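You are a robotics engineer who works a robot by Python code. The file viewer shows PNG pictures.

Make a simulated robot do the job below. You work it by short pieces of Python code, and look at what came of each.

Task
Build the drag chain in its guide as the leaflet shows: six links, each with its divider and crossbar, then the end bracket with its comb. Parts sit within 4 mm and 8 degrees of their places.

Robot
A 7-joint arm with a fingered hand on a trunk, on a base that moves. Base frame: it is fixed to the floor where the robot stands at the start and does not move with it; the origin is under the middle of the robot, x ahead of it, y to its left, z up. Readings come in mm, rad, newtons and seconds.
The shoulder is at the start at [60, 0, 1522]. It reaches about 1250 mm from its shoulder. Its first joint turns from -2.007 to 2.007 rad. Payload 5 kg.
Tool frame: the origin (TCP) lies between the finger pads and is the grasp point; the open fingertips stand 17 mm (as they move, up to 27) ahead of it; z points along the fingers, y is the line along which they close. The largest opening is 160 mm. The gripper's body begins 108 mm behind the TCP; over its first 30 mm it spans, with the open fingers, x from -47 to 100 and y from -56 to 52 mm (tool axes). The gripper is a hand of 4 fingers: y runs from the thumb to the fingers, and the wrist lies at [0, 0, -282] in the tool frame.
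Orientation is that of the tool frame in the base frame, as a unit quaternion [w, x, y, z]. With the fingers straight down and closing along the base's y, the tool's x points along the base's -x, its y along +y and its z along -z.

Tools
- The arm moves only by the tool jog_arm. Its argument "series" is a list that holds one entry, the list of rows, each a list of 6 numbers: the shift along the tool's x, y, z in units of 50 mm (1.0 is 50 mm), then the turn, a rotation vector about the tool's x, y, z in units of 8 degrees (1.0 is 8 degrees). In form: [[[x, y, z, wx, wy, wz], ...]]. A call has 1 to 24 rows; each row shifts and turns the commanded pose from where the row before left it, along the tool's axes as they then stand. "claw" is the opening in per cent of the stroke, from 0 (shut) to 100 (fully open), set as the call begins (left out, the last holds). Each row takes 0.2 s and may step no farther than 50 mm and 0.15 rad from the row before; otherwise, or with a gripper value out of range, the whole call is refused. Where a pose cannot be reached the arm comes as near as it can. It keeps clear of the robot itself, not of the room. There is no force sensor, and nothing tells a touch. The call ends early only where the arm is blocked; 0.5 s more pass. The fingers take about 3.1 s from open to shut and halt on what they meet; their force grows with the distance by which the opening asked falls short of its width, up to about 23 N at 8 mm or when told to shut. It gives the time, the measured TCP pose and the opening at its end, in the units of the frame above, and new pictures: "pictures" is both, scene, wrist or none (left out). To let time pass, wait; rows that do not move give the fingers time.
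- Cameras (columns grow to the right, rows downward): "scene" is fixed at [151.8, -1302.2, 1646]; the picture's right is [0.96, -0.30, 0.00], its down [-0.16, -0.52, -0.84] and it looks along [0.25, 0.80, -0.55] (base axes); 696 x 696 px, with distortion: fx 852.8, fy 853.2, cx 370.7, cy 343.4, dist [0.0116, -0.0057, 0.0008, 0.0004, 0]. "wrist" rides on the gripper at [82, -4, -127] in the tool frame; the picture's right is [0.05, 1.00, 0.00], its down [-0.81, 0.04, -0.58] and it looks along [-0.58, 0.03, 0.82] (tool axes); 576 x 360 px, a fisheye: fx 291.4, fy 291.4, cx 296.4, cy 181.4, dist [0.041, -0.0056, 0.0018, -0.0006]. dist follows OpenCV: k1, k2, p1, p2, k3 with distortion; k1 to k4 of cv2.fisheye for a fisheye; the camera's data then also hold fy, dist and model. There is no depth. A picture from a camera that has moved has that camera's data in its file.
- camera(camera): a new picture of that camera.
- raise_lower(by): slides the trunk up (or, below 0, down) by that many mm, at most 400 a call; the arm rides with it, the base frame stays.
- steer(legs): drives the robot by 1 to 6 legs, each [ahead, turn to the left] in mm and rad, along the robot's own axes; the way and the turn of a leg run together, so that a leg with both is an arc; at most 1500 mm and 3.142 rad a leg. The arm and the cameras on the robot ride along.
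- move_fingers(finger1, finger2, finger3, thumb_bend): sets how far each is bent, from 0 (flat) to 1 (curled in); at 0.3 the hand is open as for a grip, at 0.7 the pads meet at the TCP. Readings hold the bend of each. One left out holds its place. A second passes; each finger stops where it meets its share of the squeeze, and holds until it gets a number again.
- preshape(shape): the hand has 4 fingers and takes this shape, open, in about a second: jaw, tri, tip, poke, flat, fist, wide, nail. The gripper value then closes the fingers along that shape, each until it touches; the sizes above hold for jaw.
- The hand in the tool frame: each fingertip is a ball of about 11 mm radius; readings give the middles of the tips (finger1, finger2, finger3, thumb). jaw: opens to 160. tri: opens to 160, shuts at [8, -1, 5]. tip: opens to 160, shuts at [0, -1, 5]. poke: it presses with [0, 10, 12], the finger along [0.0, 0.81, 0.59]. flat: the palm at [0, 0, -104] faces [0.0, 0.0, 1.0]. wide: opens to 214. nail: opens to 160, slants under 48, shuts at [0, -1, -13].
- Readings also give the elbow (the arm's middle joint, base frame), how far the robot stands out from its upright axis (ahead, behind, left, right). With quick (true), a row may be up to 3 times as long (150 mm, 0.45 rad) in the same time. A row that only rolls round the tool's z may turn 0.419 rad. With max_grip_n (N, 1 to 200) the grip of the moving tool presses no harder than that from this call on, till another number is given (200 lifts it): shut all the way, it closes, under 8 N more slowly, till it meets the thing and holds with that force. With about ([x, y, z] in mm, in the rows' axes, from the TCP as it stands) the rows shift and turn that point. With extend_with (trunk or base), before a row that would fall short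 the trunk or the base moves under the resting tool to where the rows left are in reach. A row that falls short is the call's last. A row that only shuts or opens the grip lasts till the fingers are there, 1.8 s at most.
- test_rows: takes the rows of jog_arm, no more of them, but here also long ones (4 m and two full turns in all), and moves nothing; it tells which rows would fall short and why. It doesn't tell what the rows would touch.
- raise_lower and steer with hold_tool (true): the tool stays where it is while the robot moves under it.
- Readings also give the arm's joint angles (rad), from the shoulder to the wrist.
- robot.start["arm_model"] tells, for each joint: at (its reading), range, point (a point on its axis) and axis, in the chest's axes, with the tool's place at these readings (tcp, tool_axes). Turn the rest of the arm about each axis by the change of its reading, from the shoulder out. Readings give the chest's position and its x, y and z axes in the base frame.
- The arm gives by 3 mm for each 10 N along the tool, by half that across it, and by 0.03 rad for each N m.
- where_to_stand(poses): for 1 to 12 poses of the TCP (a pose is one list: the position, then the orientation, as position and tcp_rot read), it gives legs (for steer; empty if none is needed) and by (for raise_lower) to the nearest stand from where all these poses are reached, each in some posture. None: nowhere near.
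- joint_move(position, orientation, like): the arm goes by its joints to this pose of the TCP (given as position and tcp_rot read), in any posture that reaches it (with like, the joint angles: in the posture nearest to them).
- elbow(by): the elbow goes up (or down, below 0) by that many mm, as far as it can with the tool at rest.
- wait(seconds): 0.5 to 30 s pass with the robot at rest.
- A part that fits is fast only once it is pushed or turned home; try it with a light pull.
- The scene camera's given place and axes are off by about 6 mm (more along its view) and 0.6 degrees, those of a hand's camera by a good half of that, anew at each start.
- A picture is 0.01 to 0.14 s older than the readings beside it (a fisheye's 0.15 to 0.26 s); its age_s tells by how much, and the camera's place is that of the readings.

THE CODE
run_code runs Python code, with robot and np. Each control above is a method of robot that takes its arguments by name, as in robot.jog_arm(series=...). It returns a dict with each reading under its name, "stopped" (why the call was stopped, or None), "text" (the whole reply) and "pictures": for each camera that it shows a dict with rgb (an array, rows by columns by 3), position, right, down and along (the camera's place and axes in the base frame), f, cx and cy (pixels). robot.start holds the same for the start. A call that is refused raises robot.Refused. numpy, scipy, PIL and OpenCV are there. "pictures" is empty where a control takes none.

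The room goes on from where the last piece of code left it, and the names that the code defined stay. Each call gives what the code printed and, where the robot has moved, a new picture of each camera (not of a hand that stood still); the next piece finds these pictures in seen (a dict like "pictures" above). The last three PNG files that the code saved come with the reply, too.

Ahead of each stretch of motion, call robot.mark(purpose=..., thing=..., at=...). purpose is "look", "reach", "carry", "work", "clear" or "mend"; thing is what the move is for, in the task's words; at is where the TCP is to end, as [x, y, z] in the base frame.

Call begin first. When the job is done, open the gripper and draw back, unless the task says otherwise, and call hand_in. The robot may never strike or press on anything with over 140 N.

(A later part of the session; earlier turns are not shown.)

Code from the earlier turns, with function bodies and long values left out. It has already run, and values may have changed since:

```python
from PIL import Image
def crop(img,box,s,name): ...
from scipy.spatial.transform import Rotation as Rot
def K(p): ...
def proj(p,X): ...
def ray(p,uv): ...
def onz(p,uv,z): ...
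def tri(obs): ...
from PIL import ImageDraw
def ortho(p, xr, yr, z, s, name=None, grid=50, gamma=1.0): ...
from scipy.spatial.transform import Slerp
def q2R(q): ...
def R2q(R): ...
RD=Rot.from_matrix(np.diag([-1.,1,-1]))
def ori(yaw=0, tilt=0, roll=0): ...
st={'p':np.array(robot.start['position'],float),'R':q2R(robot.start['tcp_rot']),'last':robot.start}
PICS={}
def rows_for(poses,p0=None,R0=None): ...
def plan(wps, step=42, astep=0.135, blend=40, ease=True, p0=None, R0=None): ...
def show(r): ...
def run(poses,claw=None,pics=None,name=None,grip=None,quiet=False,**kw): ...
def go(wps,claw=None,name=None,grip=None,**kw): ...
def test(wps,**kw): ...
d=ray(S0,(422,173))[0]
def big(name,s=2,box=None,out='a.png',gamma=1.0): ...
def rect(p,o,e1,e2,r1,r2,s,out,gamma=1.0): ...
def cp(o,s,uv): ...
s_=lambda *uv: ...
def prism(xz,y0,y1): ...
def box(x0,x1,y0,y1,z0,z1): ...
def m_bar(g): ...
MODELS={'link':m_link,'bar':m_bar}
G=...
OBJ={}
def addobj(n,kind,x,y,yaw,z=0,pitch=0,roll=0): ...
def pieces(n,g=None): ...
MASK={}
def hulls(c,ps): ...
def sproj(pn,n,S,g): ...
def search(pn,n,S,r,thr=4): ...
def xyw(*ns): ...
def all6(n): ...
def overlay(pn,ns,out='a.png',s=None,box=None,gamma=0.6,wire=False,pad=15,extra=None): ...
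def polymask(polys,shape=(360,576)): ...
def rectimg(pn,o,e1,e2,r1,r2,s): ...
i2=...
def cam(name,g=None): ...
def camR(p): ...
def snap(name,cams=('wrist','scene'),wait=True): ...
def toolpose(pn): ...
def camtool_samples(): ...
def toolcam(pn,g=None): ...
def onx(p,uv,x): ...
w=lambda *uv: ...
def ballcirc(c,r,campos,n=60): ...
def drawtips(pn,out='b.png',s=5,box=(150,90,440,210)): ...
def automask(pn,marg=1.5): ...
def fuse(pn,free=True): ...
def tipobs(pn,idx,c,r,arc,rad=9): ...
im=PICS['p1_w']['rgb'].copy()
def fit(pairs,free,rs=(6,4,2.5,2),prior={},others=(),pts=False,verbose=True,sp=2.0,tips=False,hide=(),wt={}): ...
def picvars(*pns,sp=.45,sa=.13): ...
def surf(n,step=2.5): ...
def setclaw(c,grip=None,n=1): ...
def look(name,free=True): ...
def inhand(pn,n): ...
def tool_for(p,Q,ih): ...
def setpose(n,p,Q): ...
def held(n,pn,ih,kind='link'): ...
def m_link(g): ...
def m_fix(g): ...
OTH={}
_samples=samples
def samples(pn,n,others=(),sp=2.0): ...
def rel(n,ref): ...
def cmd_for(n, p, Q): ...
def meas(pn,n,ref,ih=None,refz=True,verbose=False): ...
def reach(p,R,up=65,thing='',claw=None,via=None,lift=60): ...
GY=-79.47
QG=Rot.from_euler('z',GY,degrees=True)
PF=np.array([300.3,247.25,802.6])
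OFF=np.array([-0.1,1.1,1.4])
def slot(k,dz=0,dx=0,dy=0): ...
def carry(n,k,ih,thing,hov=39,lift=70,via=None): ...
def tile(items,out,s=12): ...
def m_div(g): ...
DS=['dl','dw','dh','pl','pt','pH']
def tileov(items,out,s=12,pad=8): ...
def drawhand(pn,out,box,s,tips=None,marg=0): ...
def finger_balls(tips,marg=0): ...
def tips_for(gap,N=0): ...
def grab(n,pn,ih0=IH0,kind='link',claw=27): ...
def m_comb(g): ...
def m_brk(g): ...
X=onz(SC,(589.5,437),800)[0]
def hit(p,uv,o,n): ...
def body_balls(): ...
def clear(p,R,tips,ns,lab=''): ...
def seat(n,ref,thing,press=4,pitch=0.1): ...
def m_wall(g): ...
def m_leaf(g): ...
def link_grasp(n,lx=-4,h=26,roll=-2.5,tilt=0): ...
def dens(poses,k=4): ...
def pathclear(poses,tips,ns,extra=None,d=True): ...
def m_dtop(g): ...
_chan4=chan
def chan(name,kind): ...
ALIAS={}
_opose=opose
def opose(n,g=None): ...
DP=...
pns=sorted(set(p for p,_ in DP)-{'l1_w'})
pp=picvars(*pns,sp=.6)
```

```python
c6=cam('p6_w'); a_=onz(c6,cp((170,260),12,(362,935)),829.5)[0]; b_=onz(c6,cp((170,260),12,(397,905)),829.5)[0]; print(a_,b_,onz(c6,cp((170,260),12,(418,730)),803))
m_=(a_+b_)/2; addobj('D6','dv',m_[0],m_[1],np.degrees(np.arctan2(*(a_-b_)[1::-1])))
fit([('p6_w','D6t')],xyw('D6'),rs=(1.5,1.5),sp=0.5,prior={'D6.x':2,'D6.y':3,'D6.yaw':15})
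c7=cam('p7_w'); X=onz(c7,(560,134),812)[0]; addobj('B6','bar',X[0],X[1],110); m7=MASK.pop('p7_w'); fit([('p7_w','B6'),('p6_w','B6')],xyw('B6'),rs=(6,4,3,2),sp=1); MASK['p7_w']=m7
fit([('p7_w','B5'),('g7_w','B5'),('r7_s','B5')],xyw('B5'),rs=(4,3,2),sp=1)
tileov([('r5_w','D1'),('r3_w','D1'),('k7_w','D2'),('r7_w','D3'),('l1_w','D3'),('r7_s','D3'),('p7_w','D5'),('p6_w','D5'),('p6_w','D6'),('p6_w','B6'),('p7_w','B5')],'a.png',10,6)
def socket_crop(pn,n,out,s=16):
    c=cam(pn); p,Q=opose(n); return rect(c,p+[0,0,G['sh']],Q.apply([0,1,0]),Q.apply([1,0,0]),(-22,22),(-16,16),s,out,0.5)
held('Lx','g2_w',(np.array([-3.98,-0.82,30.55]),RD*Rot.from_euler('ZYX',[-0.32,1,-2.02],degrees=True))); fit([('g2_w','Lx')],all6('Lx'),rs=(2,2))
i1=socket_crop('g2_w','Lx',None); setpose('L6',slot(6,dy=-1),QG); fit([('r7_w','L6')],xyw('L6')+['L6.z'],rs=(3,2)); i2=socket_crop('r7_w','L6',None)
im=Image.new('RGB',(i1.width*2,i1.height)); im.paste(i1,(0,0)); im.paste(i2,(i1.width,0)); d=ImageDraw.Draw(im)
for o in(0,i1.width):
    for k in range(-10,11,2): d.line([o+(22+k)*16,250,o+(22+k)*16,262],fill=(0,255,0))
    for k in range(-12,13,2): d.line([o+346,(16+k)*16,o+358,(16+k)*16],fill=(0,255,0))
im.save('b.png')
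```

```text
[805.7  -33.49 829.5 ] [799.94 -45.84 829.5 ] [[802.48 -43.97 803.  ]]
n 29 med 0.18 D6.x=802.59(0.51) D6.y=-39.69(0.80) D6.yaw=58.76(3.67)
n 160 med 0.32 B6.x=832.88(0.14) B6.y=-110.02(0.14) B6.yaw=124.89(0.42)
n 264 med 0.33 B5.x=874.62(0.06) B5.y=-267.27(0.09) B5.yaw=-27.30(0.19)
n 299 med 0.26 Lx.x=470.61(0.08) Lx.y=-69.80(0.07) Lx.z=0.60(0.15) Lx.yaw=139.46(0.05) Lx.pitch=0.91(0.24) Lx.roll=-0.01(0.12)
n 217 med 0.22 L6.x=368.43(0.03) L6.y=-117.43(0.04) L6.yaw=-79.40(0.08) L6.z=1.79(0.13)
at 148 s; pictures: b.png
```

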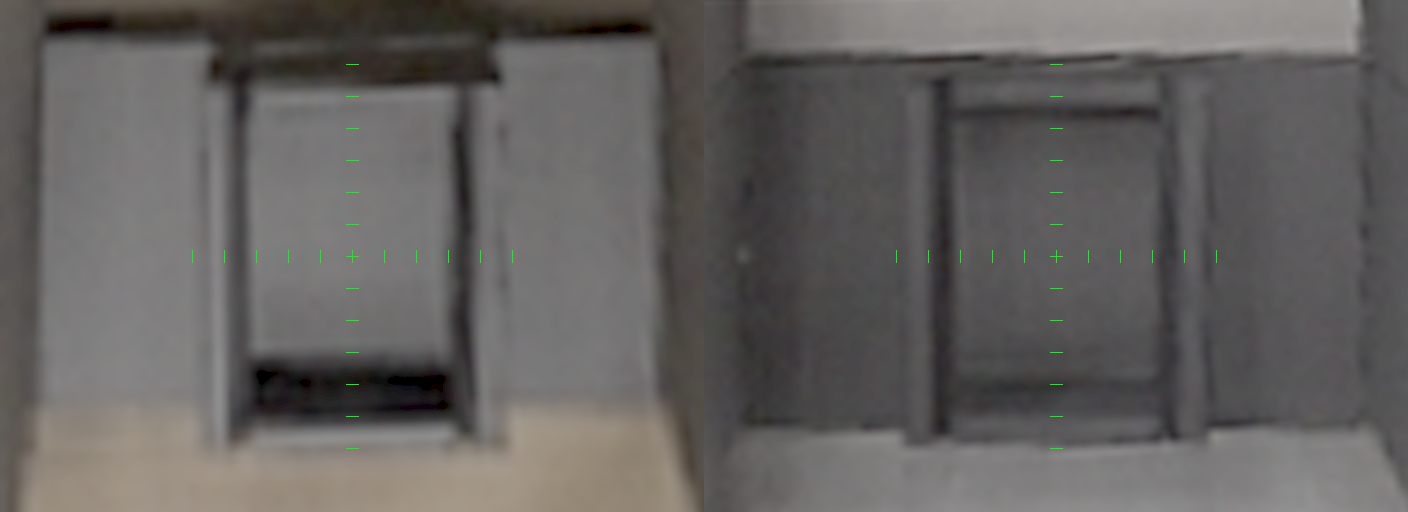

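View /workdir/runs/start0/a.png

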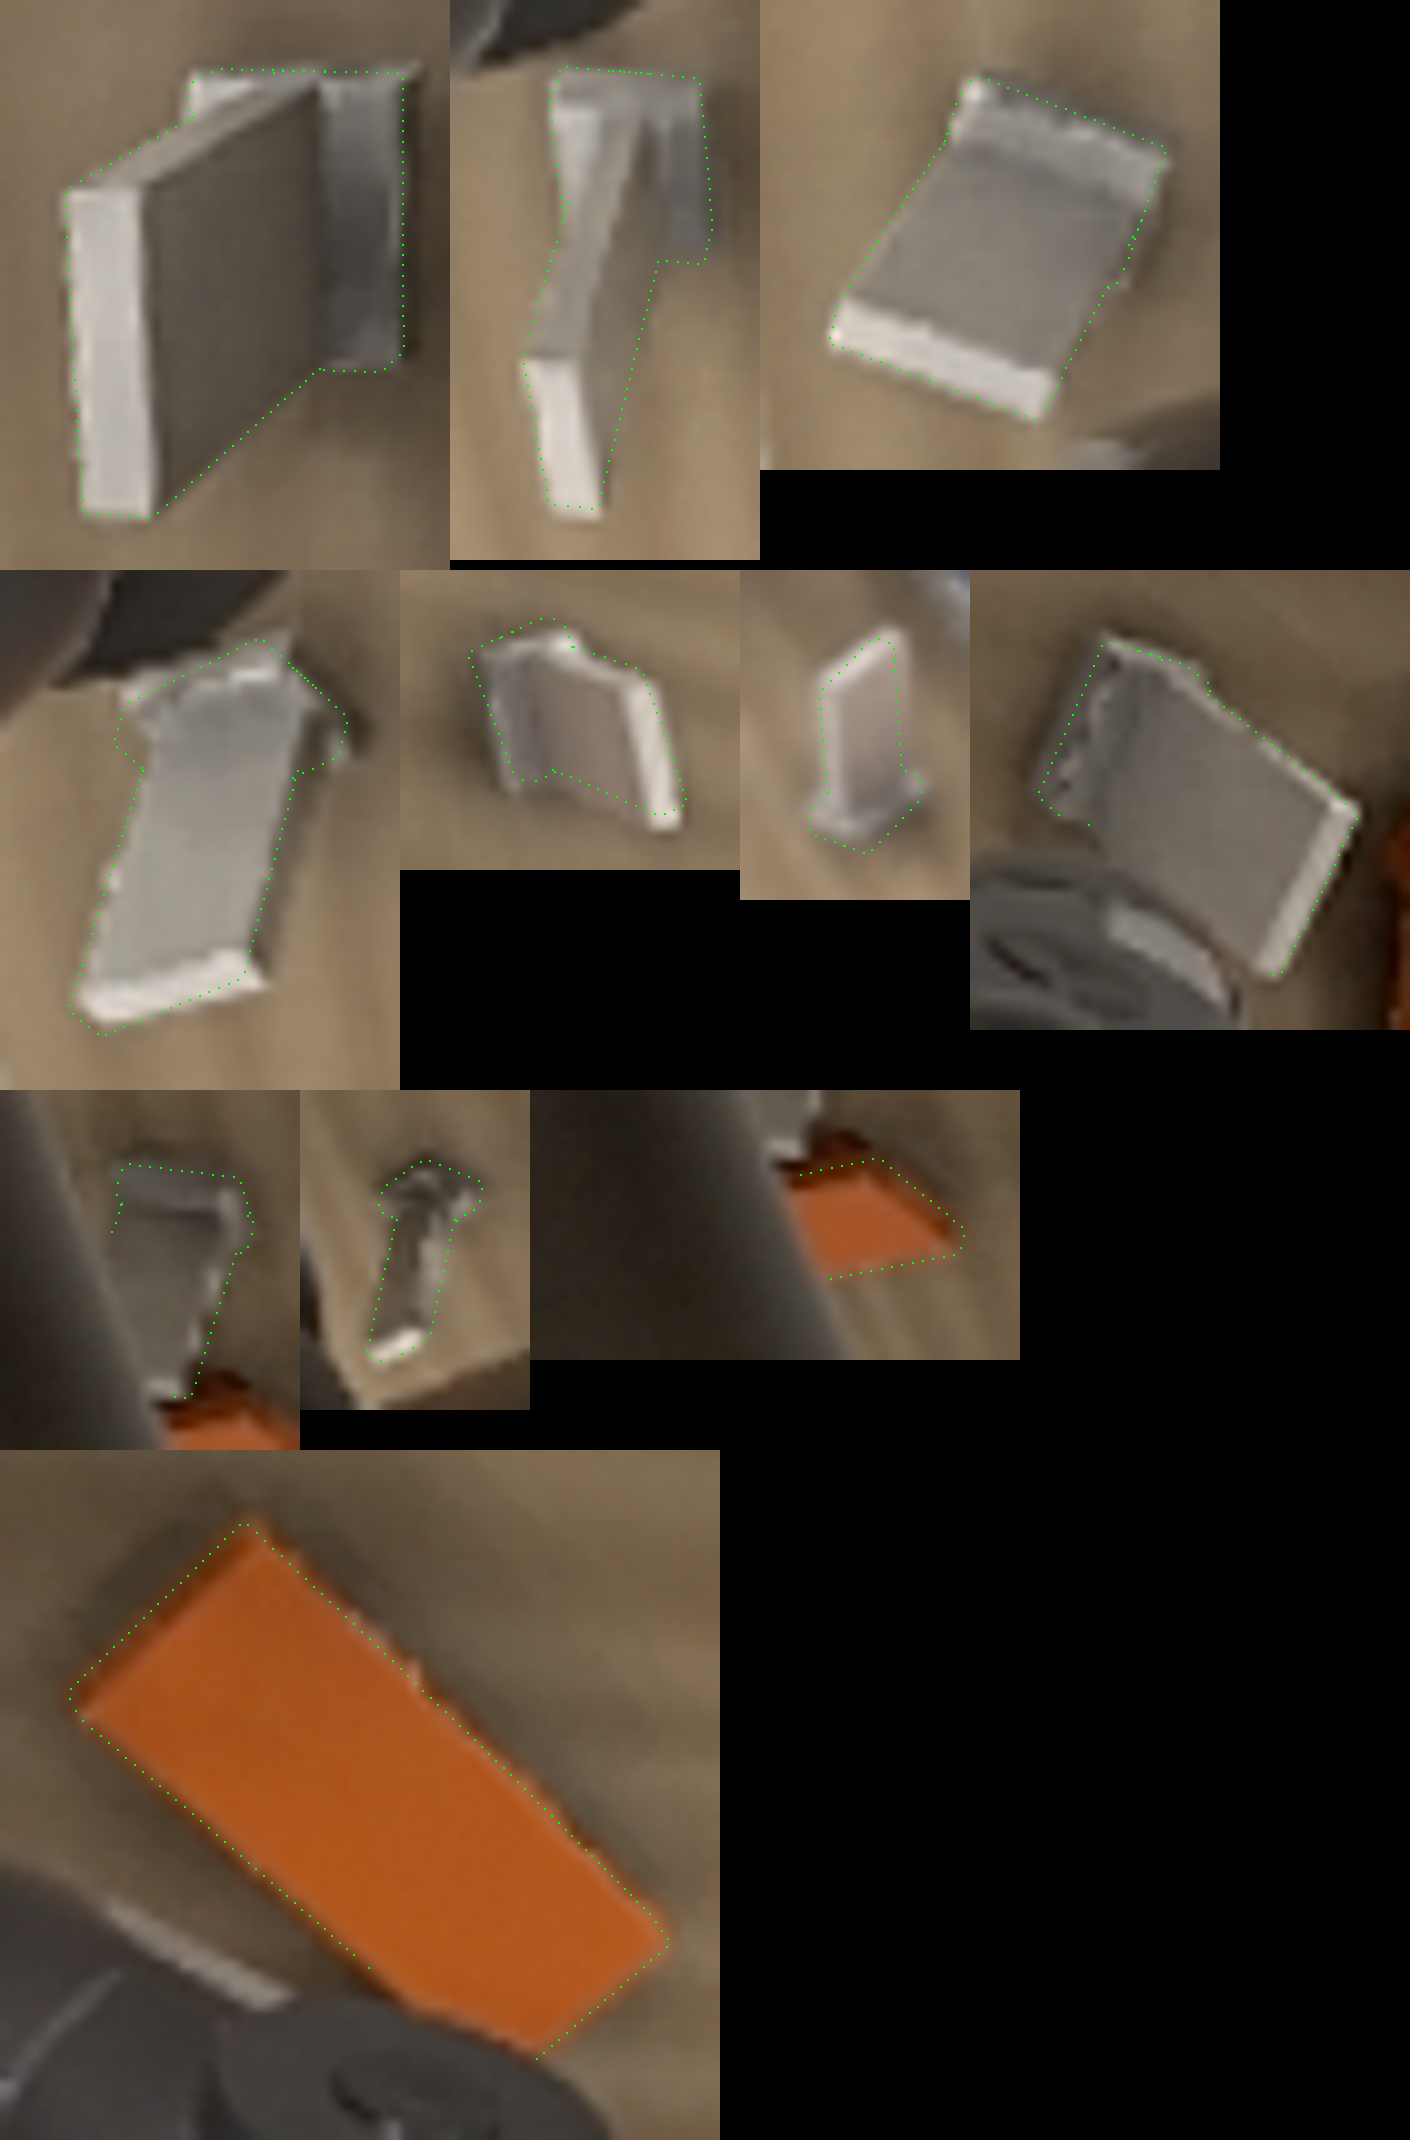

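```python
G.update(dl=15.8,dw=10.9,dh=4.,pl=15.8,pt=3.6,pH=29.3); G['D3.yaw']=37
def div_grasp(n,yaw,h=25.0,roll=-2,tilt=0):
    p,Q=opose(n); d=(G[n+'.yaw']-90-yaw+90)%180-90; Rt=ori(yaw+d,tilt,roll); return p+[0,0,h]-Rt.apply([0,0,5.0]),Rt
for k in range(1,7):
    if k<6: setpose('L%d'%k,slot(k),QG)
p,R=div_grasp('D3',-54)
clear(p,R,tips_for(26,0),['D3','D2','E1','L6','B3'])
robot.mark(purpose='reach',thing='divider',at=p.tolist())
go([(st['p']+[0,0,26],st['R'])],step=14,ease=False)
W=[(st['p']+[0,0,22],st['R']),(p+[0,0,48],R),(p+[0,0,27],R)]
PL=plan(W,blend=20,step=25); pathclear(PL,tips_for(50),['D2','D3','E1'])
run(PL,claw=16); look('d1'); print(st['last']['fingertips'],st['last']['bend'],st['last']['finger_gap'])
fit([('d1_w','D3t')],xyw('D3'),rs=(5,3,2),sp=0.7)
overlay('d1_w',['D3'],'a.png',pad=60)
```

```text
table [36.3 13.8 36.3 12.3] D3:[81.7  4.5 81.7  5.7] D2:[ 66.2  51.9 105.   74.2] E1:[ 0.3 21.8 37.5 65.1] L6:[ 13.6  67.3  67.7 111.2] B3:[122.7  52.7  80.8  47.8]
t 149.4 pos [ 379.7 -175.9  861. ] err [0.47 1.51 0.27] rot err(deg, base) [ 0.17 -0.09  0.19] gap 61.5 stopped None
D2 25 (at [ 379. -177.  864.], ball [  0. -39.   4.]); D3 25 (at [ 332. -270.  857.], ball [ 0. 35.  6.]); E1 11 (at [ 379. -177.  864.], ball [ 0. 35.  6.])
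t 151.5 pos [ 331.8 -270.   858.6] err [0.27 0.38 1.28] rot err(deg, base) [ 0.03 -0.04  0.02] gap 26.9 stopped None
[[29.5, 124.9, -15.3], [-0.6, 23.3, 6.6], [-30.6, 122.3, -12.4], [-0.3, -26.2, 4.5]] [0.02, 0.64, 0.02, 0.63] 26.9
n 86 med 0.24 D3.x=333.21(0.09) D3.y=-270.80(0.08) D3.yaw=35.56(0.72)
at 152 s; pictures: scene, wrist, a.png
```

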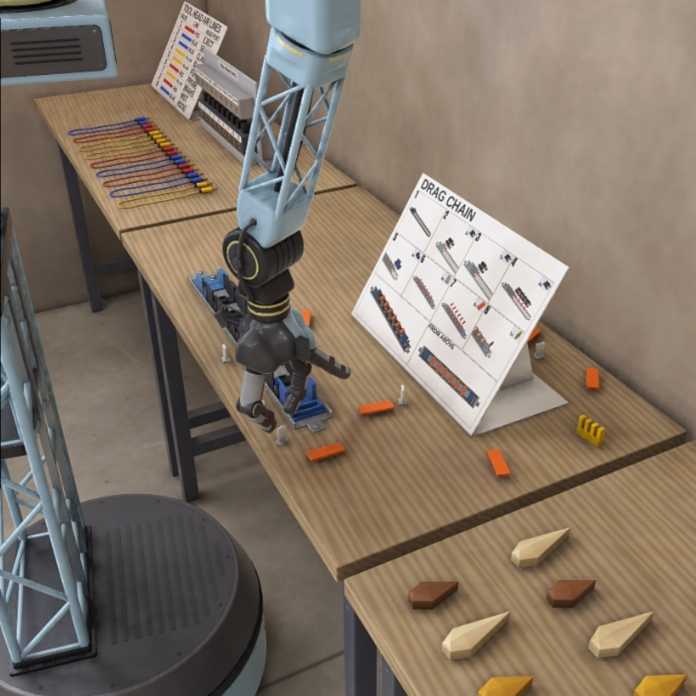

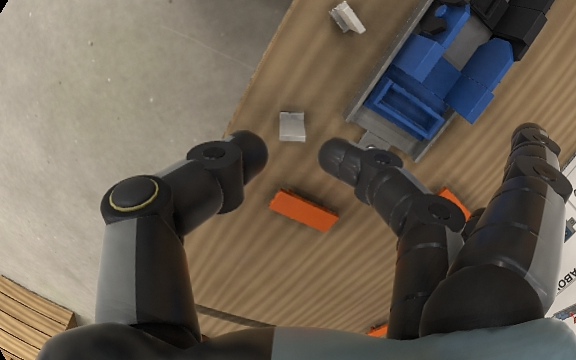

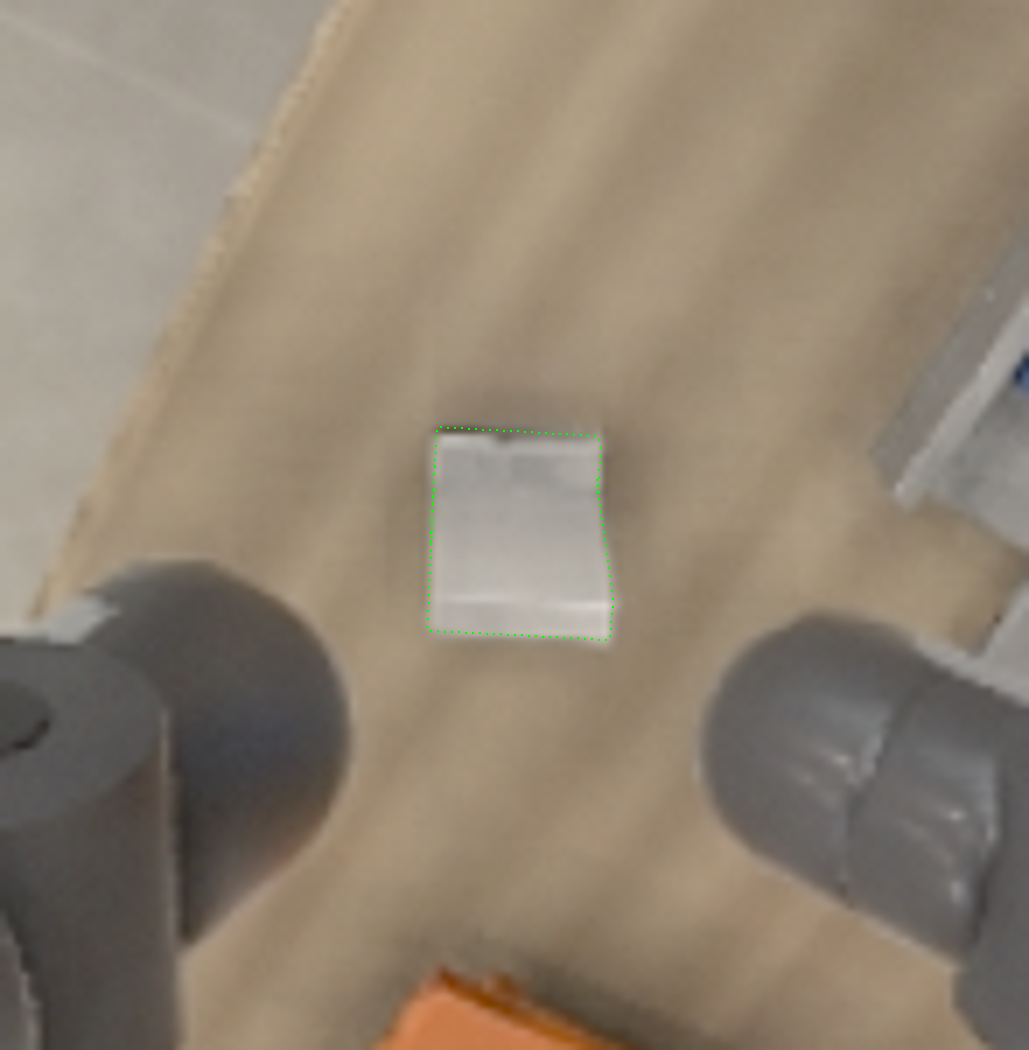

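```python
tc=toolcam('d1_w')
for nm,uv,x in[('th ip',(214,152),14.5),('th mp',(133,195),18),('f dip',(388,157),12),('f pip',(442,213),14),('f1 dip',(534,131),42),('f1 pip',(548,175),44)]: print(nm,onx(tc,uv,x)[0])
tc=toolcam('r2_w')
for nm,uv,x in[('th ip',(176,152.5),14.5),('th mp',(104.5,199),18),('f dip',(418.5,163),12)]: print(nm,onx(tc,uv,x)[0])
fit([('d1_w','D3t'),('d1_w','D3')],xyw('D3'),rs=(2,2),sp=0.7)
drawhand('d1_w','a.png',(80,100,500,330),3.5)
drawhand('d1_s','b.png',(220,310,360,450),8)
```

```text
th ip [ 14.5  -35.1  -18.82]
th mp [ 18.   -56.28 -56.02]
f dip [ 12.    45.71 -11.67]
f pip [ 14.    55.86 -54.21]
f1 dip [ 42.   109.71 -29.2 ]
f1 pip [ 44.    78.13 -70.92]
th ip [ 14.5  -52.8  -20.17]
th mp [ 18.   -66.91 -59.33]
f dip [ 12.    60.55 -15.5 ]
n 258 med 0.19 D3.x=333.35(0.04) D3.y=-270.96(0.04) D3.yaw=36.65(0.50)
at 152 s; pictures: a.png, b.png
```

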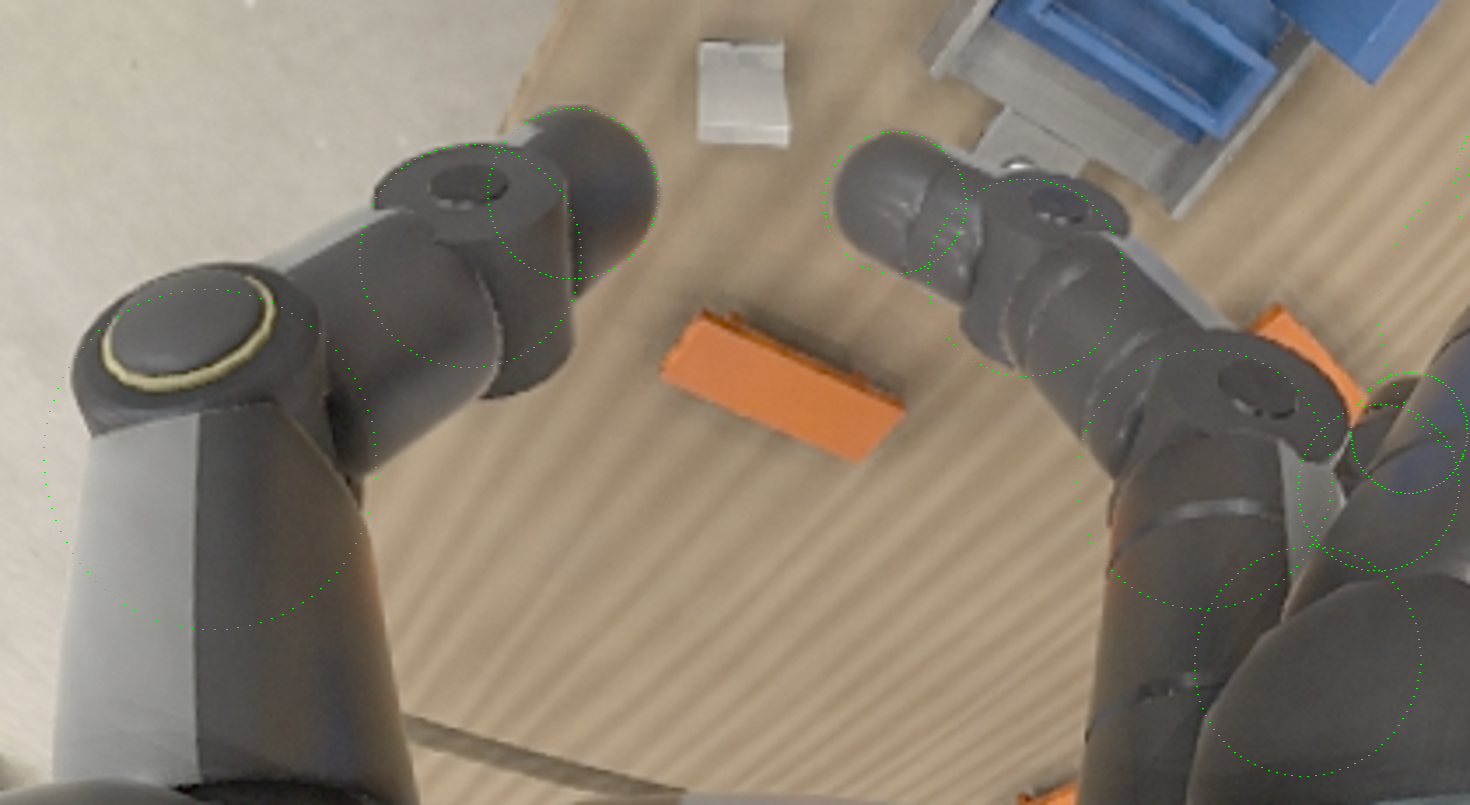

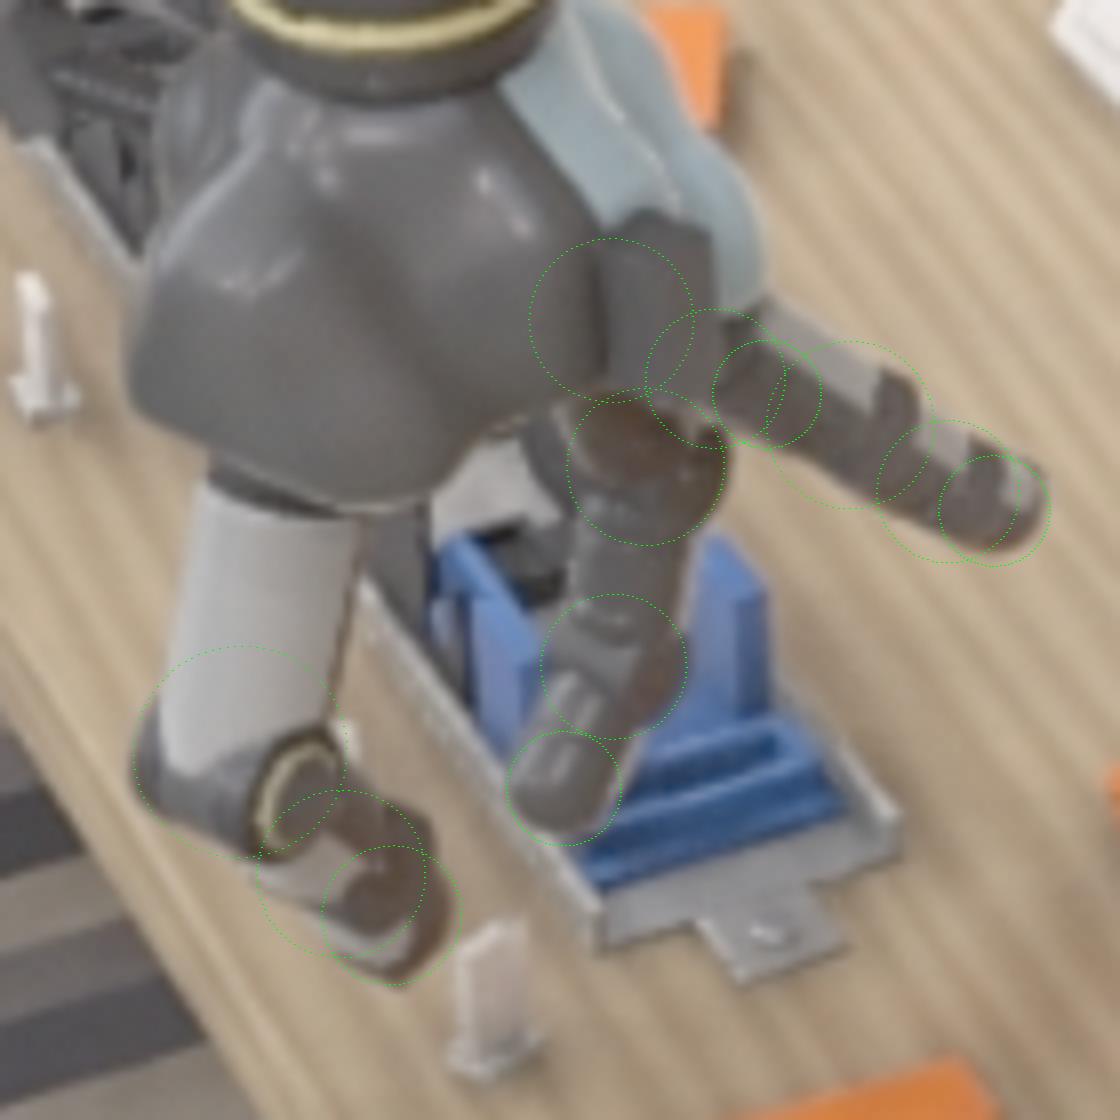

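```python
def finger_balls(tips,marg=0):
    out=[]; tips=np.array(tips,float)
    for i,t in enumerate(tips):
        if i==3: ch=[(t,13),(t+[0,np.interp(t[1],[-93,-49,-26,-13],[4,-6,-10,-13]),-21.5],15),(np.array([0,np.interp(t[1],[-93,-49,-26,-13],[-90,-68,-57,-52]),-57]),19),(np.array([0,-45,-110.]),22)]
        elif t[1]>92: 
            a=(t[1]-92)/32; ch=[(t,11),(t+[0,-15*a,-22+7*a],13),(np.array([t[0],72+6*a,-58-8*a]),15),(np.array([t[0],45,-105.]),17)]
        else: ch=[(t,11),(t+[0,np.interp(t[1],[11,24,46,91],[23,21,14.5,-2]),np.interp(t[1],[11,24,46,91],[-16,-18.5,-21.5,-24])],13),(np.array([t[0],np.interp(t[1],[11,24,46,91],[51,56,63,74]),-54]),15),(np.array([t[0],45,-105.]),16)]
        for (a,ra),(b,rb) in zip(ch[:-1],ch[1:]):
            for u in np.linspace(0,1,7): out.append((a+(b-a)*u,ra+(rb-ra)*u+marg))
    return out
def cmd_tool(pn,p,R):
    P0,R0=PICS[pn]['tool']; D=R*R0.inv(); return np.array(p)+(st['p']-P0),D*st['R']
def intool(pn,n,h):
    P,R=PICS[pn]['tool']; p,Q=opose(n); return R.inv().apply(p+Q.apply([0,0,h])-P)
p,R=div_grasp('D3',-54,roll=-4.5)
clear(p,R,tips_for(27,0),['D3','D2','E1','L6','B3'])
pc,Rc=cmd_tool('d1_w',p,R)
go([(pc+[0,0,17],Rc),(pc,Rc)],step=9,blend=5)
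look('d1b'); fit([('d1b_w','D3t'),('d1b_w','D3')],xyw('D3'),rs=(3,2,2),sp=0.7); print(intool('d1b_w','D3',25),st['last']['fingertips'])
overlay('d1b_w',['D3'],'a.png',pad=40)
```

```text
table [41.7 14.9 41.7 11.1] D3:[85.8  5.  85.8  6.2] D2:[ 72.   54.4 110.3  74.6] E1:[ 5.6 22.5 42.5 64.7] L6:[ 18.5  68.2  71.5 111.6] B3:[124.9  52.1  84.1  46.1]
t 153.2 pos [ 332.4 -268.8  830.6] err [-0.03  2.52  1.14] rot err(deg, base) [0.01 0.17 0.07] gap 26.9 stopped None
n 304 med 0.24 D3.x=332.38(0.03) D3.y=-269.71(0.03) D3.yaw=35.94(0.40)
[ 0.49 -0.03  4.8 ] [[29.5, 124.9, -15.3], [-0.6, 23.3, 6.6], [-30.6, 122.3, -12.4], [-0.3, -26.2, 4.5]]
at 154 s; pictures: scene, wrist, a.png
```

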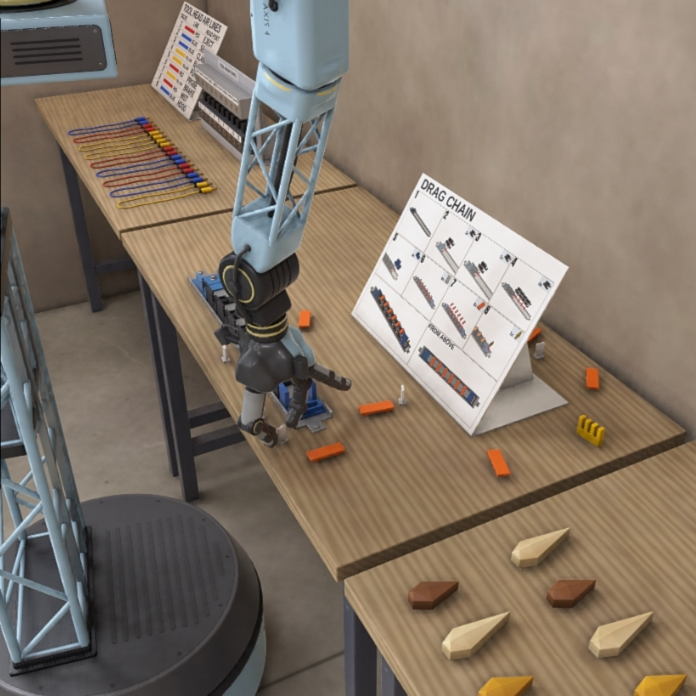

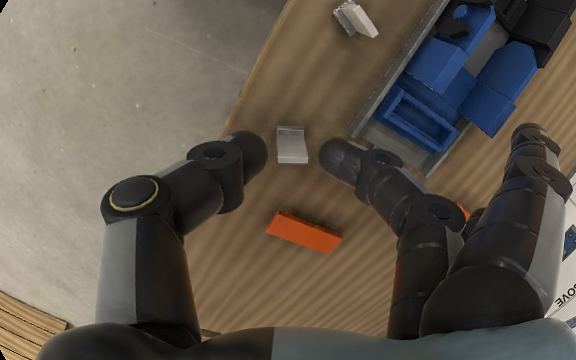

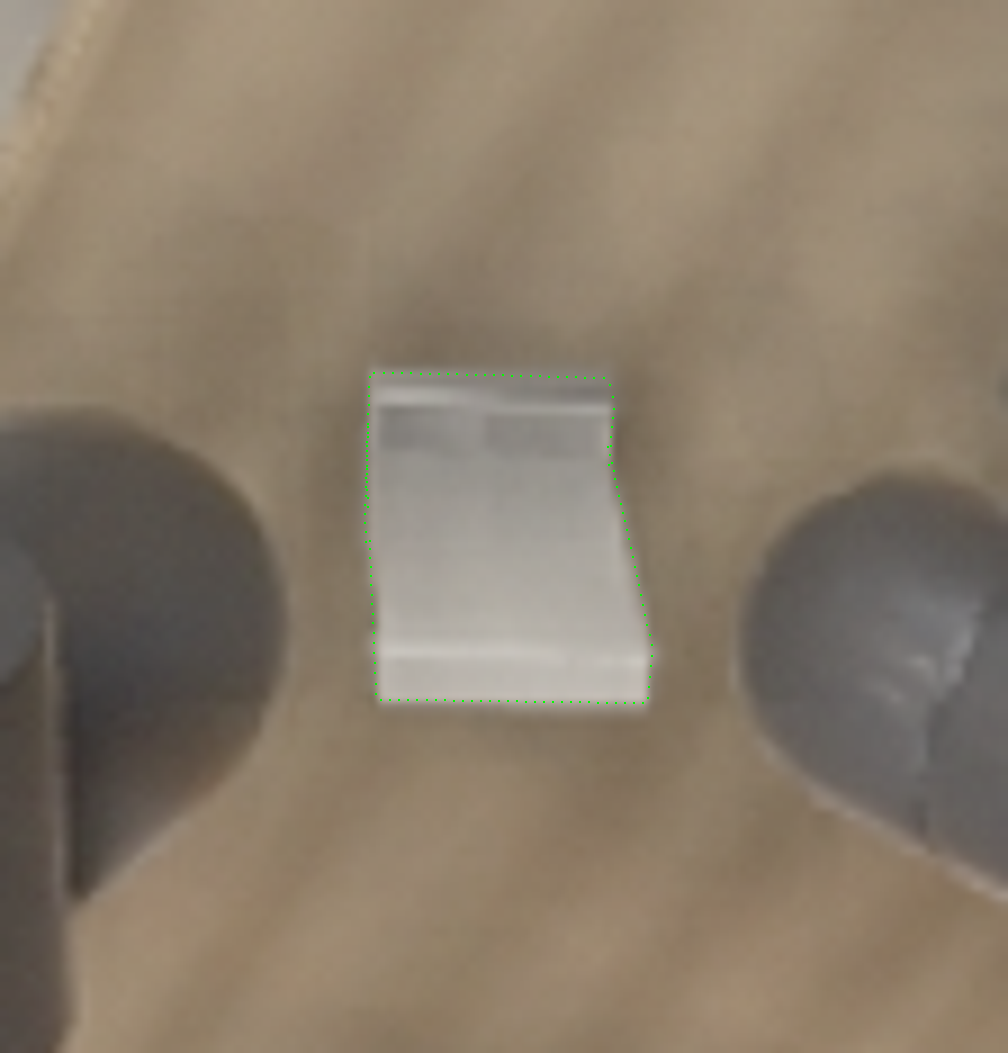

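```python
def mf(**k):
    r=robot.move_fingers(**k); st['last']=r; print('bend',r['bend'],'tips',r['fingertips'],'t',r['time']); return r
mf(finger1=0.0,finger2=0.68,finger3=0.0,thumb_bend=0.672)
look('d1c'); print(st['last']['bend'],st['last']['fingertips'])
big('d1c_w',9,(240,105,350,195),'a.png',0.7)
```

```text
bend [0.01, 0.68, 0.02, 0.68] tips [[29.1, 126.0, -16.3], [0.2, 15.1, 7.5], [-30.4, 123.3, -13.7], [-0.4, -19.9, 5.7]] t 155.0
[0.01, 0.67, 0.01, 0.67] [[29.1, 126.0, -16.3], [0.2, 15.1, 7.5], [-29.9, 124.9, -14.1], [-0.2, -19.3, 4.7]]
at 155 s; pictures: scene, wrist, a.png
```

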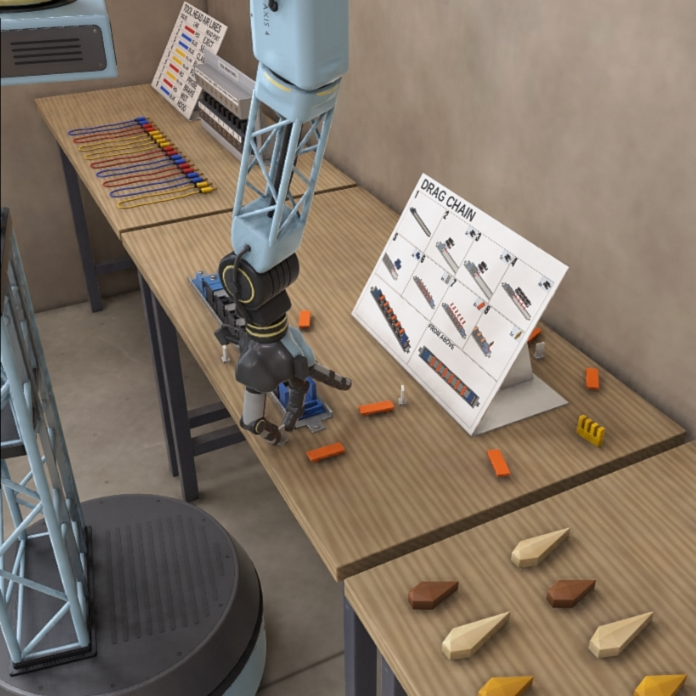

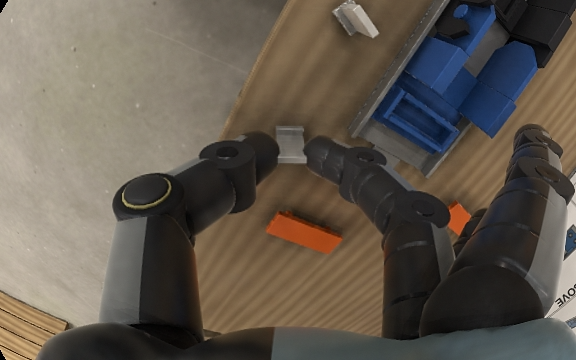

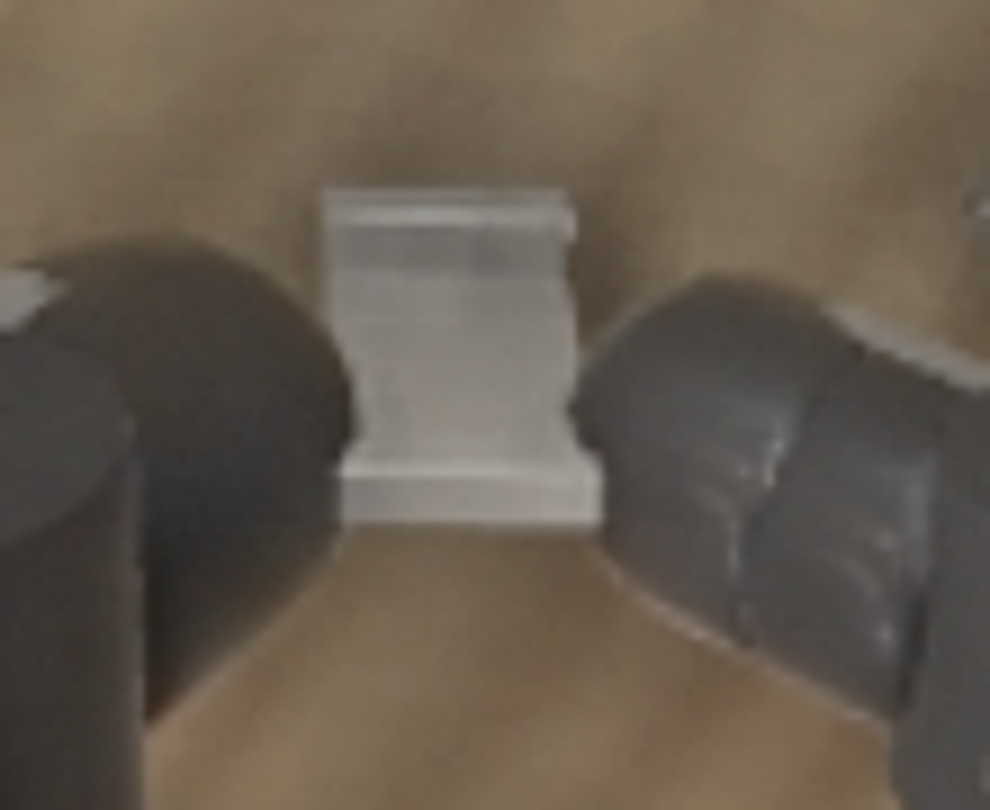

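```python
def eul(ih,base): return (base.inv()*ih[1]).as_euler('ZYX',degrees=True)
def fit_div_held(pn,n,ih=None,sz=0.35,sa=3.,verbose=False):
    if ih is not None: held(n,pn,ih,'dv')
    fit([(pn,n),(pn,n+'t')],all6(n),rs=(3,2,1.5),sp=0.7,prior={n+'.z':sz,n+'.pitch':sa,n+'.roll':sa},verbose=verbose)
    i2=inhand(pn,n); print(n,'inhand foot',i2[0],'top',intool(pn,n,G['pH']),'ang',np.degrees(i2[1].apply([1,0,0]))[[0,2]],np.degrees(i2[1].apply([0,0,1]))[:2]); return i2
IH=fit_div_held('d1c_w','D3',verbose=True)
overlay('d1c_w',['D3'],'b.png',pad=20)
def div_Q(ih,toolyaw,Q):
    # upright divider along the link, the way round that suits this tool yaw
    c=[Q,Q*Rot.from_euler('z',180,degrees=True)]; return min(c,key=lambda q:((q*ih[1].inv()).inv()*ori(toolyaw)).magnitude())
LP={k:slot(k,dy=d) for k,d in zip(range(1,7),(0.2,0.8,0.6,0.4,-0.3,-0.3))}
Qd=div_Q(IH,10.5,QG); tp,tR=tool_for(LP[6]+[0,0,16.5],Qd,IH); tp=tp-OFF
ex=[(np.array([0,0,24.]),10)]
W=[(st['p']+[0,0,56],st['R']),(np.r_[tp[:2],st['p'][2]+56],tR),(tp,tR)]
PL=plan(W,blend=14,step=30); mn=pathclear(PL[2:],st['last']['fingertips'],['D2','E1','L6','L5'],ex)
if min(mn.values())>4:
    robot.mark(purpose='carry',thing='divider',at=(tp-[0,0,13]).tolist())
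    run(PL); look('e1'); IH=fit_div_held('e1_w','D3',IH)
    setpose('L6',LP[6],QG); OTH[('e1_w','L6')]=('D3','L5','E1'); fit([('e1_w','L6')],xyw('L6'),rs=(4,3,2))
    print(rel('D3','L6'))
    overlay('e1_w',['D3','L6'],'a.png',pad=10)
```

```text
n 147 med 0.11 D3.x=331.65(0.13) D3.y=-269.58(0.14) D3.z=0.17(0.34) D3.yaw=37.24(0.90) D3.pitch=-0.78(1.28) D3.roll=1.08(0.23)
D3 inhand foot [ 1.08 -2.44 29.53] top [ 0.53 -0.53  0.29] ang [0.57 3.73] [-1.07  3.74]
D2 34 (at [ 348. -204.  885.], ball [ 0.  0. 24.]); E1 8 (at [ 369. -119.  847.], ball [ -0. -19.   5.]); L6 4 (at [ 369. -119.  847.], ball [ 0.  0. 24.]); L5 14 (at [ 369. -119.  847.], ball [ 0. 15.  8.])
at 155 s; pictures: b.png
```

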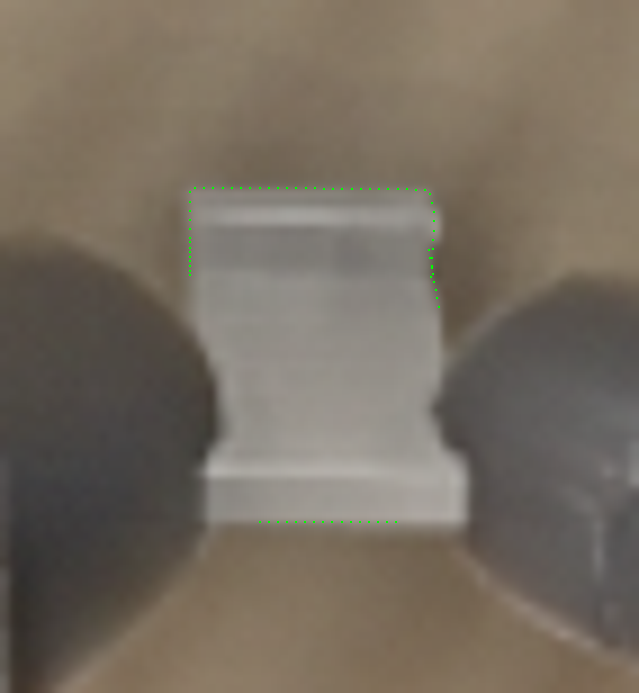

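```python
def samples(pn,n,others=(),sp=2.0):
    oth=tuple(others)+tuple(OTH.get((pn,n),()))
    if OBJ[n] in('dtop','btop') and pn in MASK:
        m=MASK.pop(pn)
        try: return _samples(pn,n,oth,sp)
        finally: MASK[pn]=m
    return _samples(pn,n,oth,sp)
IH=fit_div_held('d1c_w','D3',verbose=True)
Qd=div_Q(IH,10.5,QG); tp,tR=tool_for(LP[6]+[0,0,16.5],Qd,IH); tp=tp-OFF
W=[(st['p']+[0,0,56],st['R']),(np.r_[tp[:2],st['p'][2]+56],tR),(tp,tR)]
PL=plan(W,blend=14,step=30)
robot.mark(purpose='carry',thing='divider',at=(tp-[0,0,13]).tolist())
run(PL); look('e1'); IH=fit_div_held('e1_w','D3',IH)
setpose('L6',LP[6],QG); OTH[('e1_w','L6')]=('D3','L5','E1'); fit([('e1_w','L6')],xyw('L6'),rs=(4,3,2))
print(rel('D3','L6'))
overlay('e1_w',['D3','L6'],'a.png',pad=10)
```

```text
n 206 med 0.21 D3.x=331.58(0.13) D3.y=-269.57(0.12) D3.z=0.32(0.33) D3.yaw=36.73(0.53) D3.pitch=-0.25(0.32) D3.roll=0.89(0.21)
D3 inhand foot [ 1.13 -2.49 29.37] top [ 0.69 -0.31  0.15] ang [0.06 4.26] [-0.87  4.26]
t 158.6 pos [ 369.4 -118.9  849.2] err [0.69 0.33 2.01] rot err(deg, base) [-0.09  0.01 -0.05] gap 135.0 stopped None
D3 inhand foot [ 1.3  -2.51 29.05] top [ 0.68  0.16 -0.12] ang [-0.76  5.23] [-1.22  5.22]
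n 144 med 0.22 L6.x=367.68(0.04) L6.y=-117.95(0.07) L6.yaw=-79.48(0.12)
(array([ 1.51,  0.13, 16.38]), array([179.12,   0.95,   0.26]))
at 159 s; pictures: scene, wrist, a.png
```

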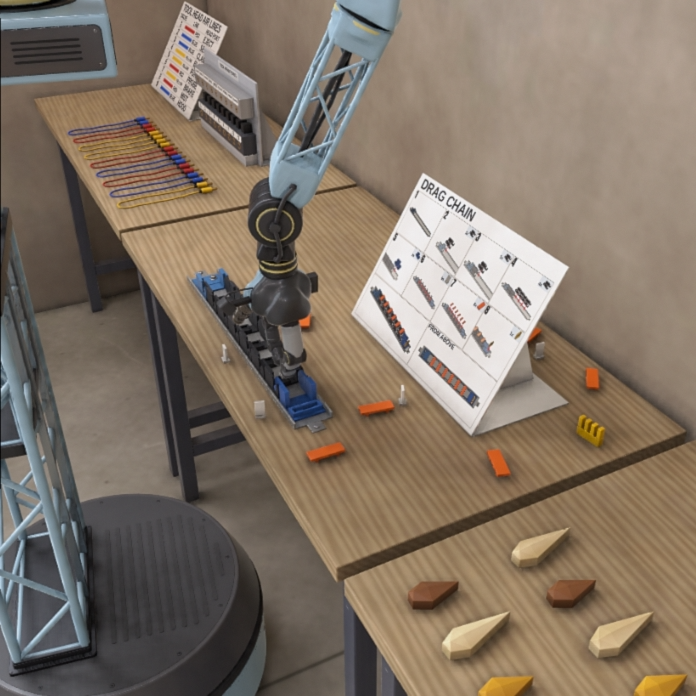

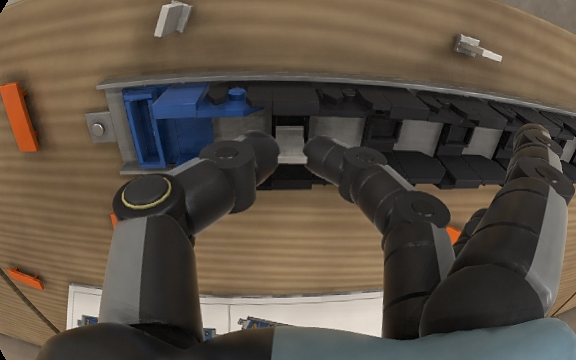

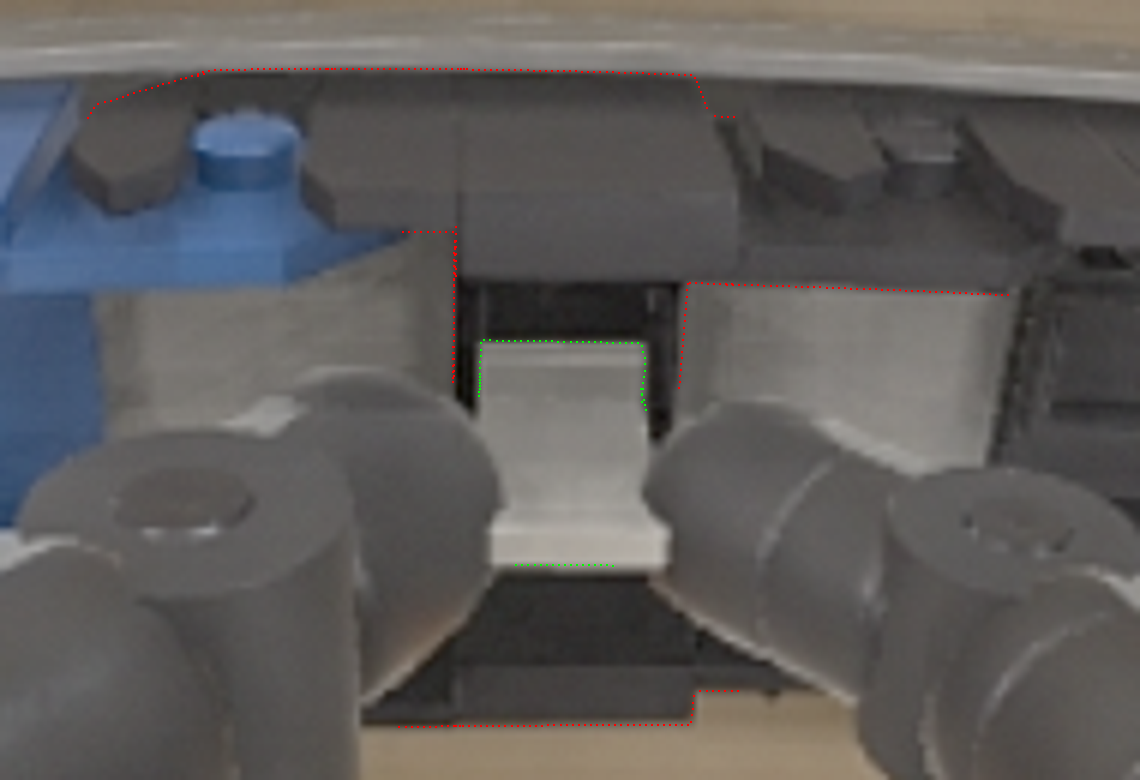

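```python
def m_gw(g): return [box(x,x+62,k*30.5,k*34.5,0,10.5) for k in(1,-1) for x in range(-62,496,62)]
MODELS['gw']=m_gw; addobj('GW','gw',PF[0],PF[1],GY)
def fit_link(pn,k,others,verbose=False):
    n='L%d'%k; setpose(n,LP[k],QG); nb=tuple(x for x in('L%d'%(k-1) if k>1 else 'F2','L%d'%(k+1) if k<6 else 'E1'))
    for j in(k-1,k+1):
        if 1<=j<=6: setpose('L%d'%j,LP[j],QG)
    OTH[(pn,n)]=tuple(others)+nb+('GW',); fit([(pn,n)],xyw(n),rs=(4,3,2),prior={n+'.yaw':(GY,0.5)},verbose=verbose,sp=1.5); return n
fit_link('e1_w',6,['D3'],True); print(rel('D3','L6'))
def seat_div(n,ln,press=3.0):
    p0,Q0=opose(ln); Qc=opose(n)[1]; Qt=min([Q0,Q0*Rot.from_euler('z',180,degrees=True)],key=lambda q:(q.inv()*Qc).magnitude())
    Qt=Slerp([0,1],Rot.concatenate([Qc,Qt]))(0.7)
    ph,Rh=cmd_for(n,p0+[0,0,3.4],Qt); z=st['p'][2]-ph[2]
    robot.mark(purpose='work',thing='divider',at=ph.tolist())
    run([(ph+[0,0,d],Rh) for d in [z-2]+list(np.linspace(z-5.5,-press,5))]); return ph,Rh
ph,Rh=seat_div('D3','L6')
look('e1b',free=False); fit_div_held('e1b_w','D3',IH,sz=1.); fit_link('e1b_w',6,['D3']); print(rel('D3','L6'))
overlay('e1b_w',['D3','L6'],'a.png',pad=10)
```

```text
n 132 med 0.21 L6.x=367.71(0.06) L6.y=-117.92(0.06) L6.yaw=-79.43(0.15)
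(array([ 1.54,  0.09, 16.38]), array([179.12,   0.95,   0.26]))
t 160.8 pos [ 368.5 -117.7  833.4] err [0.2  0.36 2.19] rot err(deg, base) [-0.06 -0.23 -0.26] gap 135.4 stopped None
D3 inhand foot [-0.03 -2.27 26.69] top [ 2.16 -0.05 -2.44] ang [-0.15  4.35] [4.27 4.35]
(array([-0.76,  1.25,  3.43]), array([-179.81,   -0.49,   -5.46]))
at 161 s; pictures: scene, wrist, a.png
```

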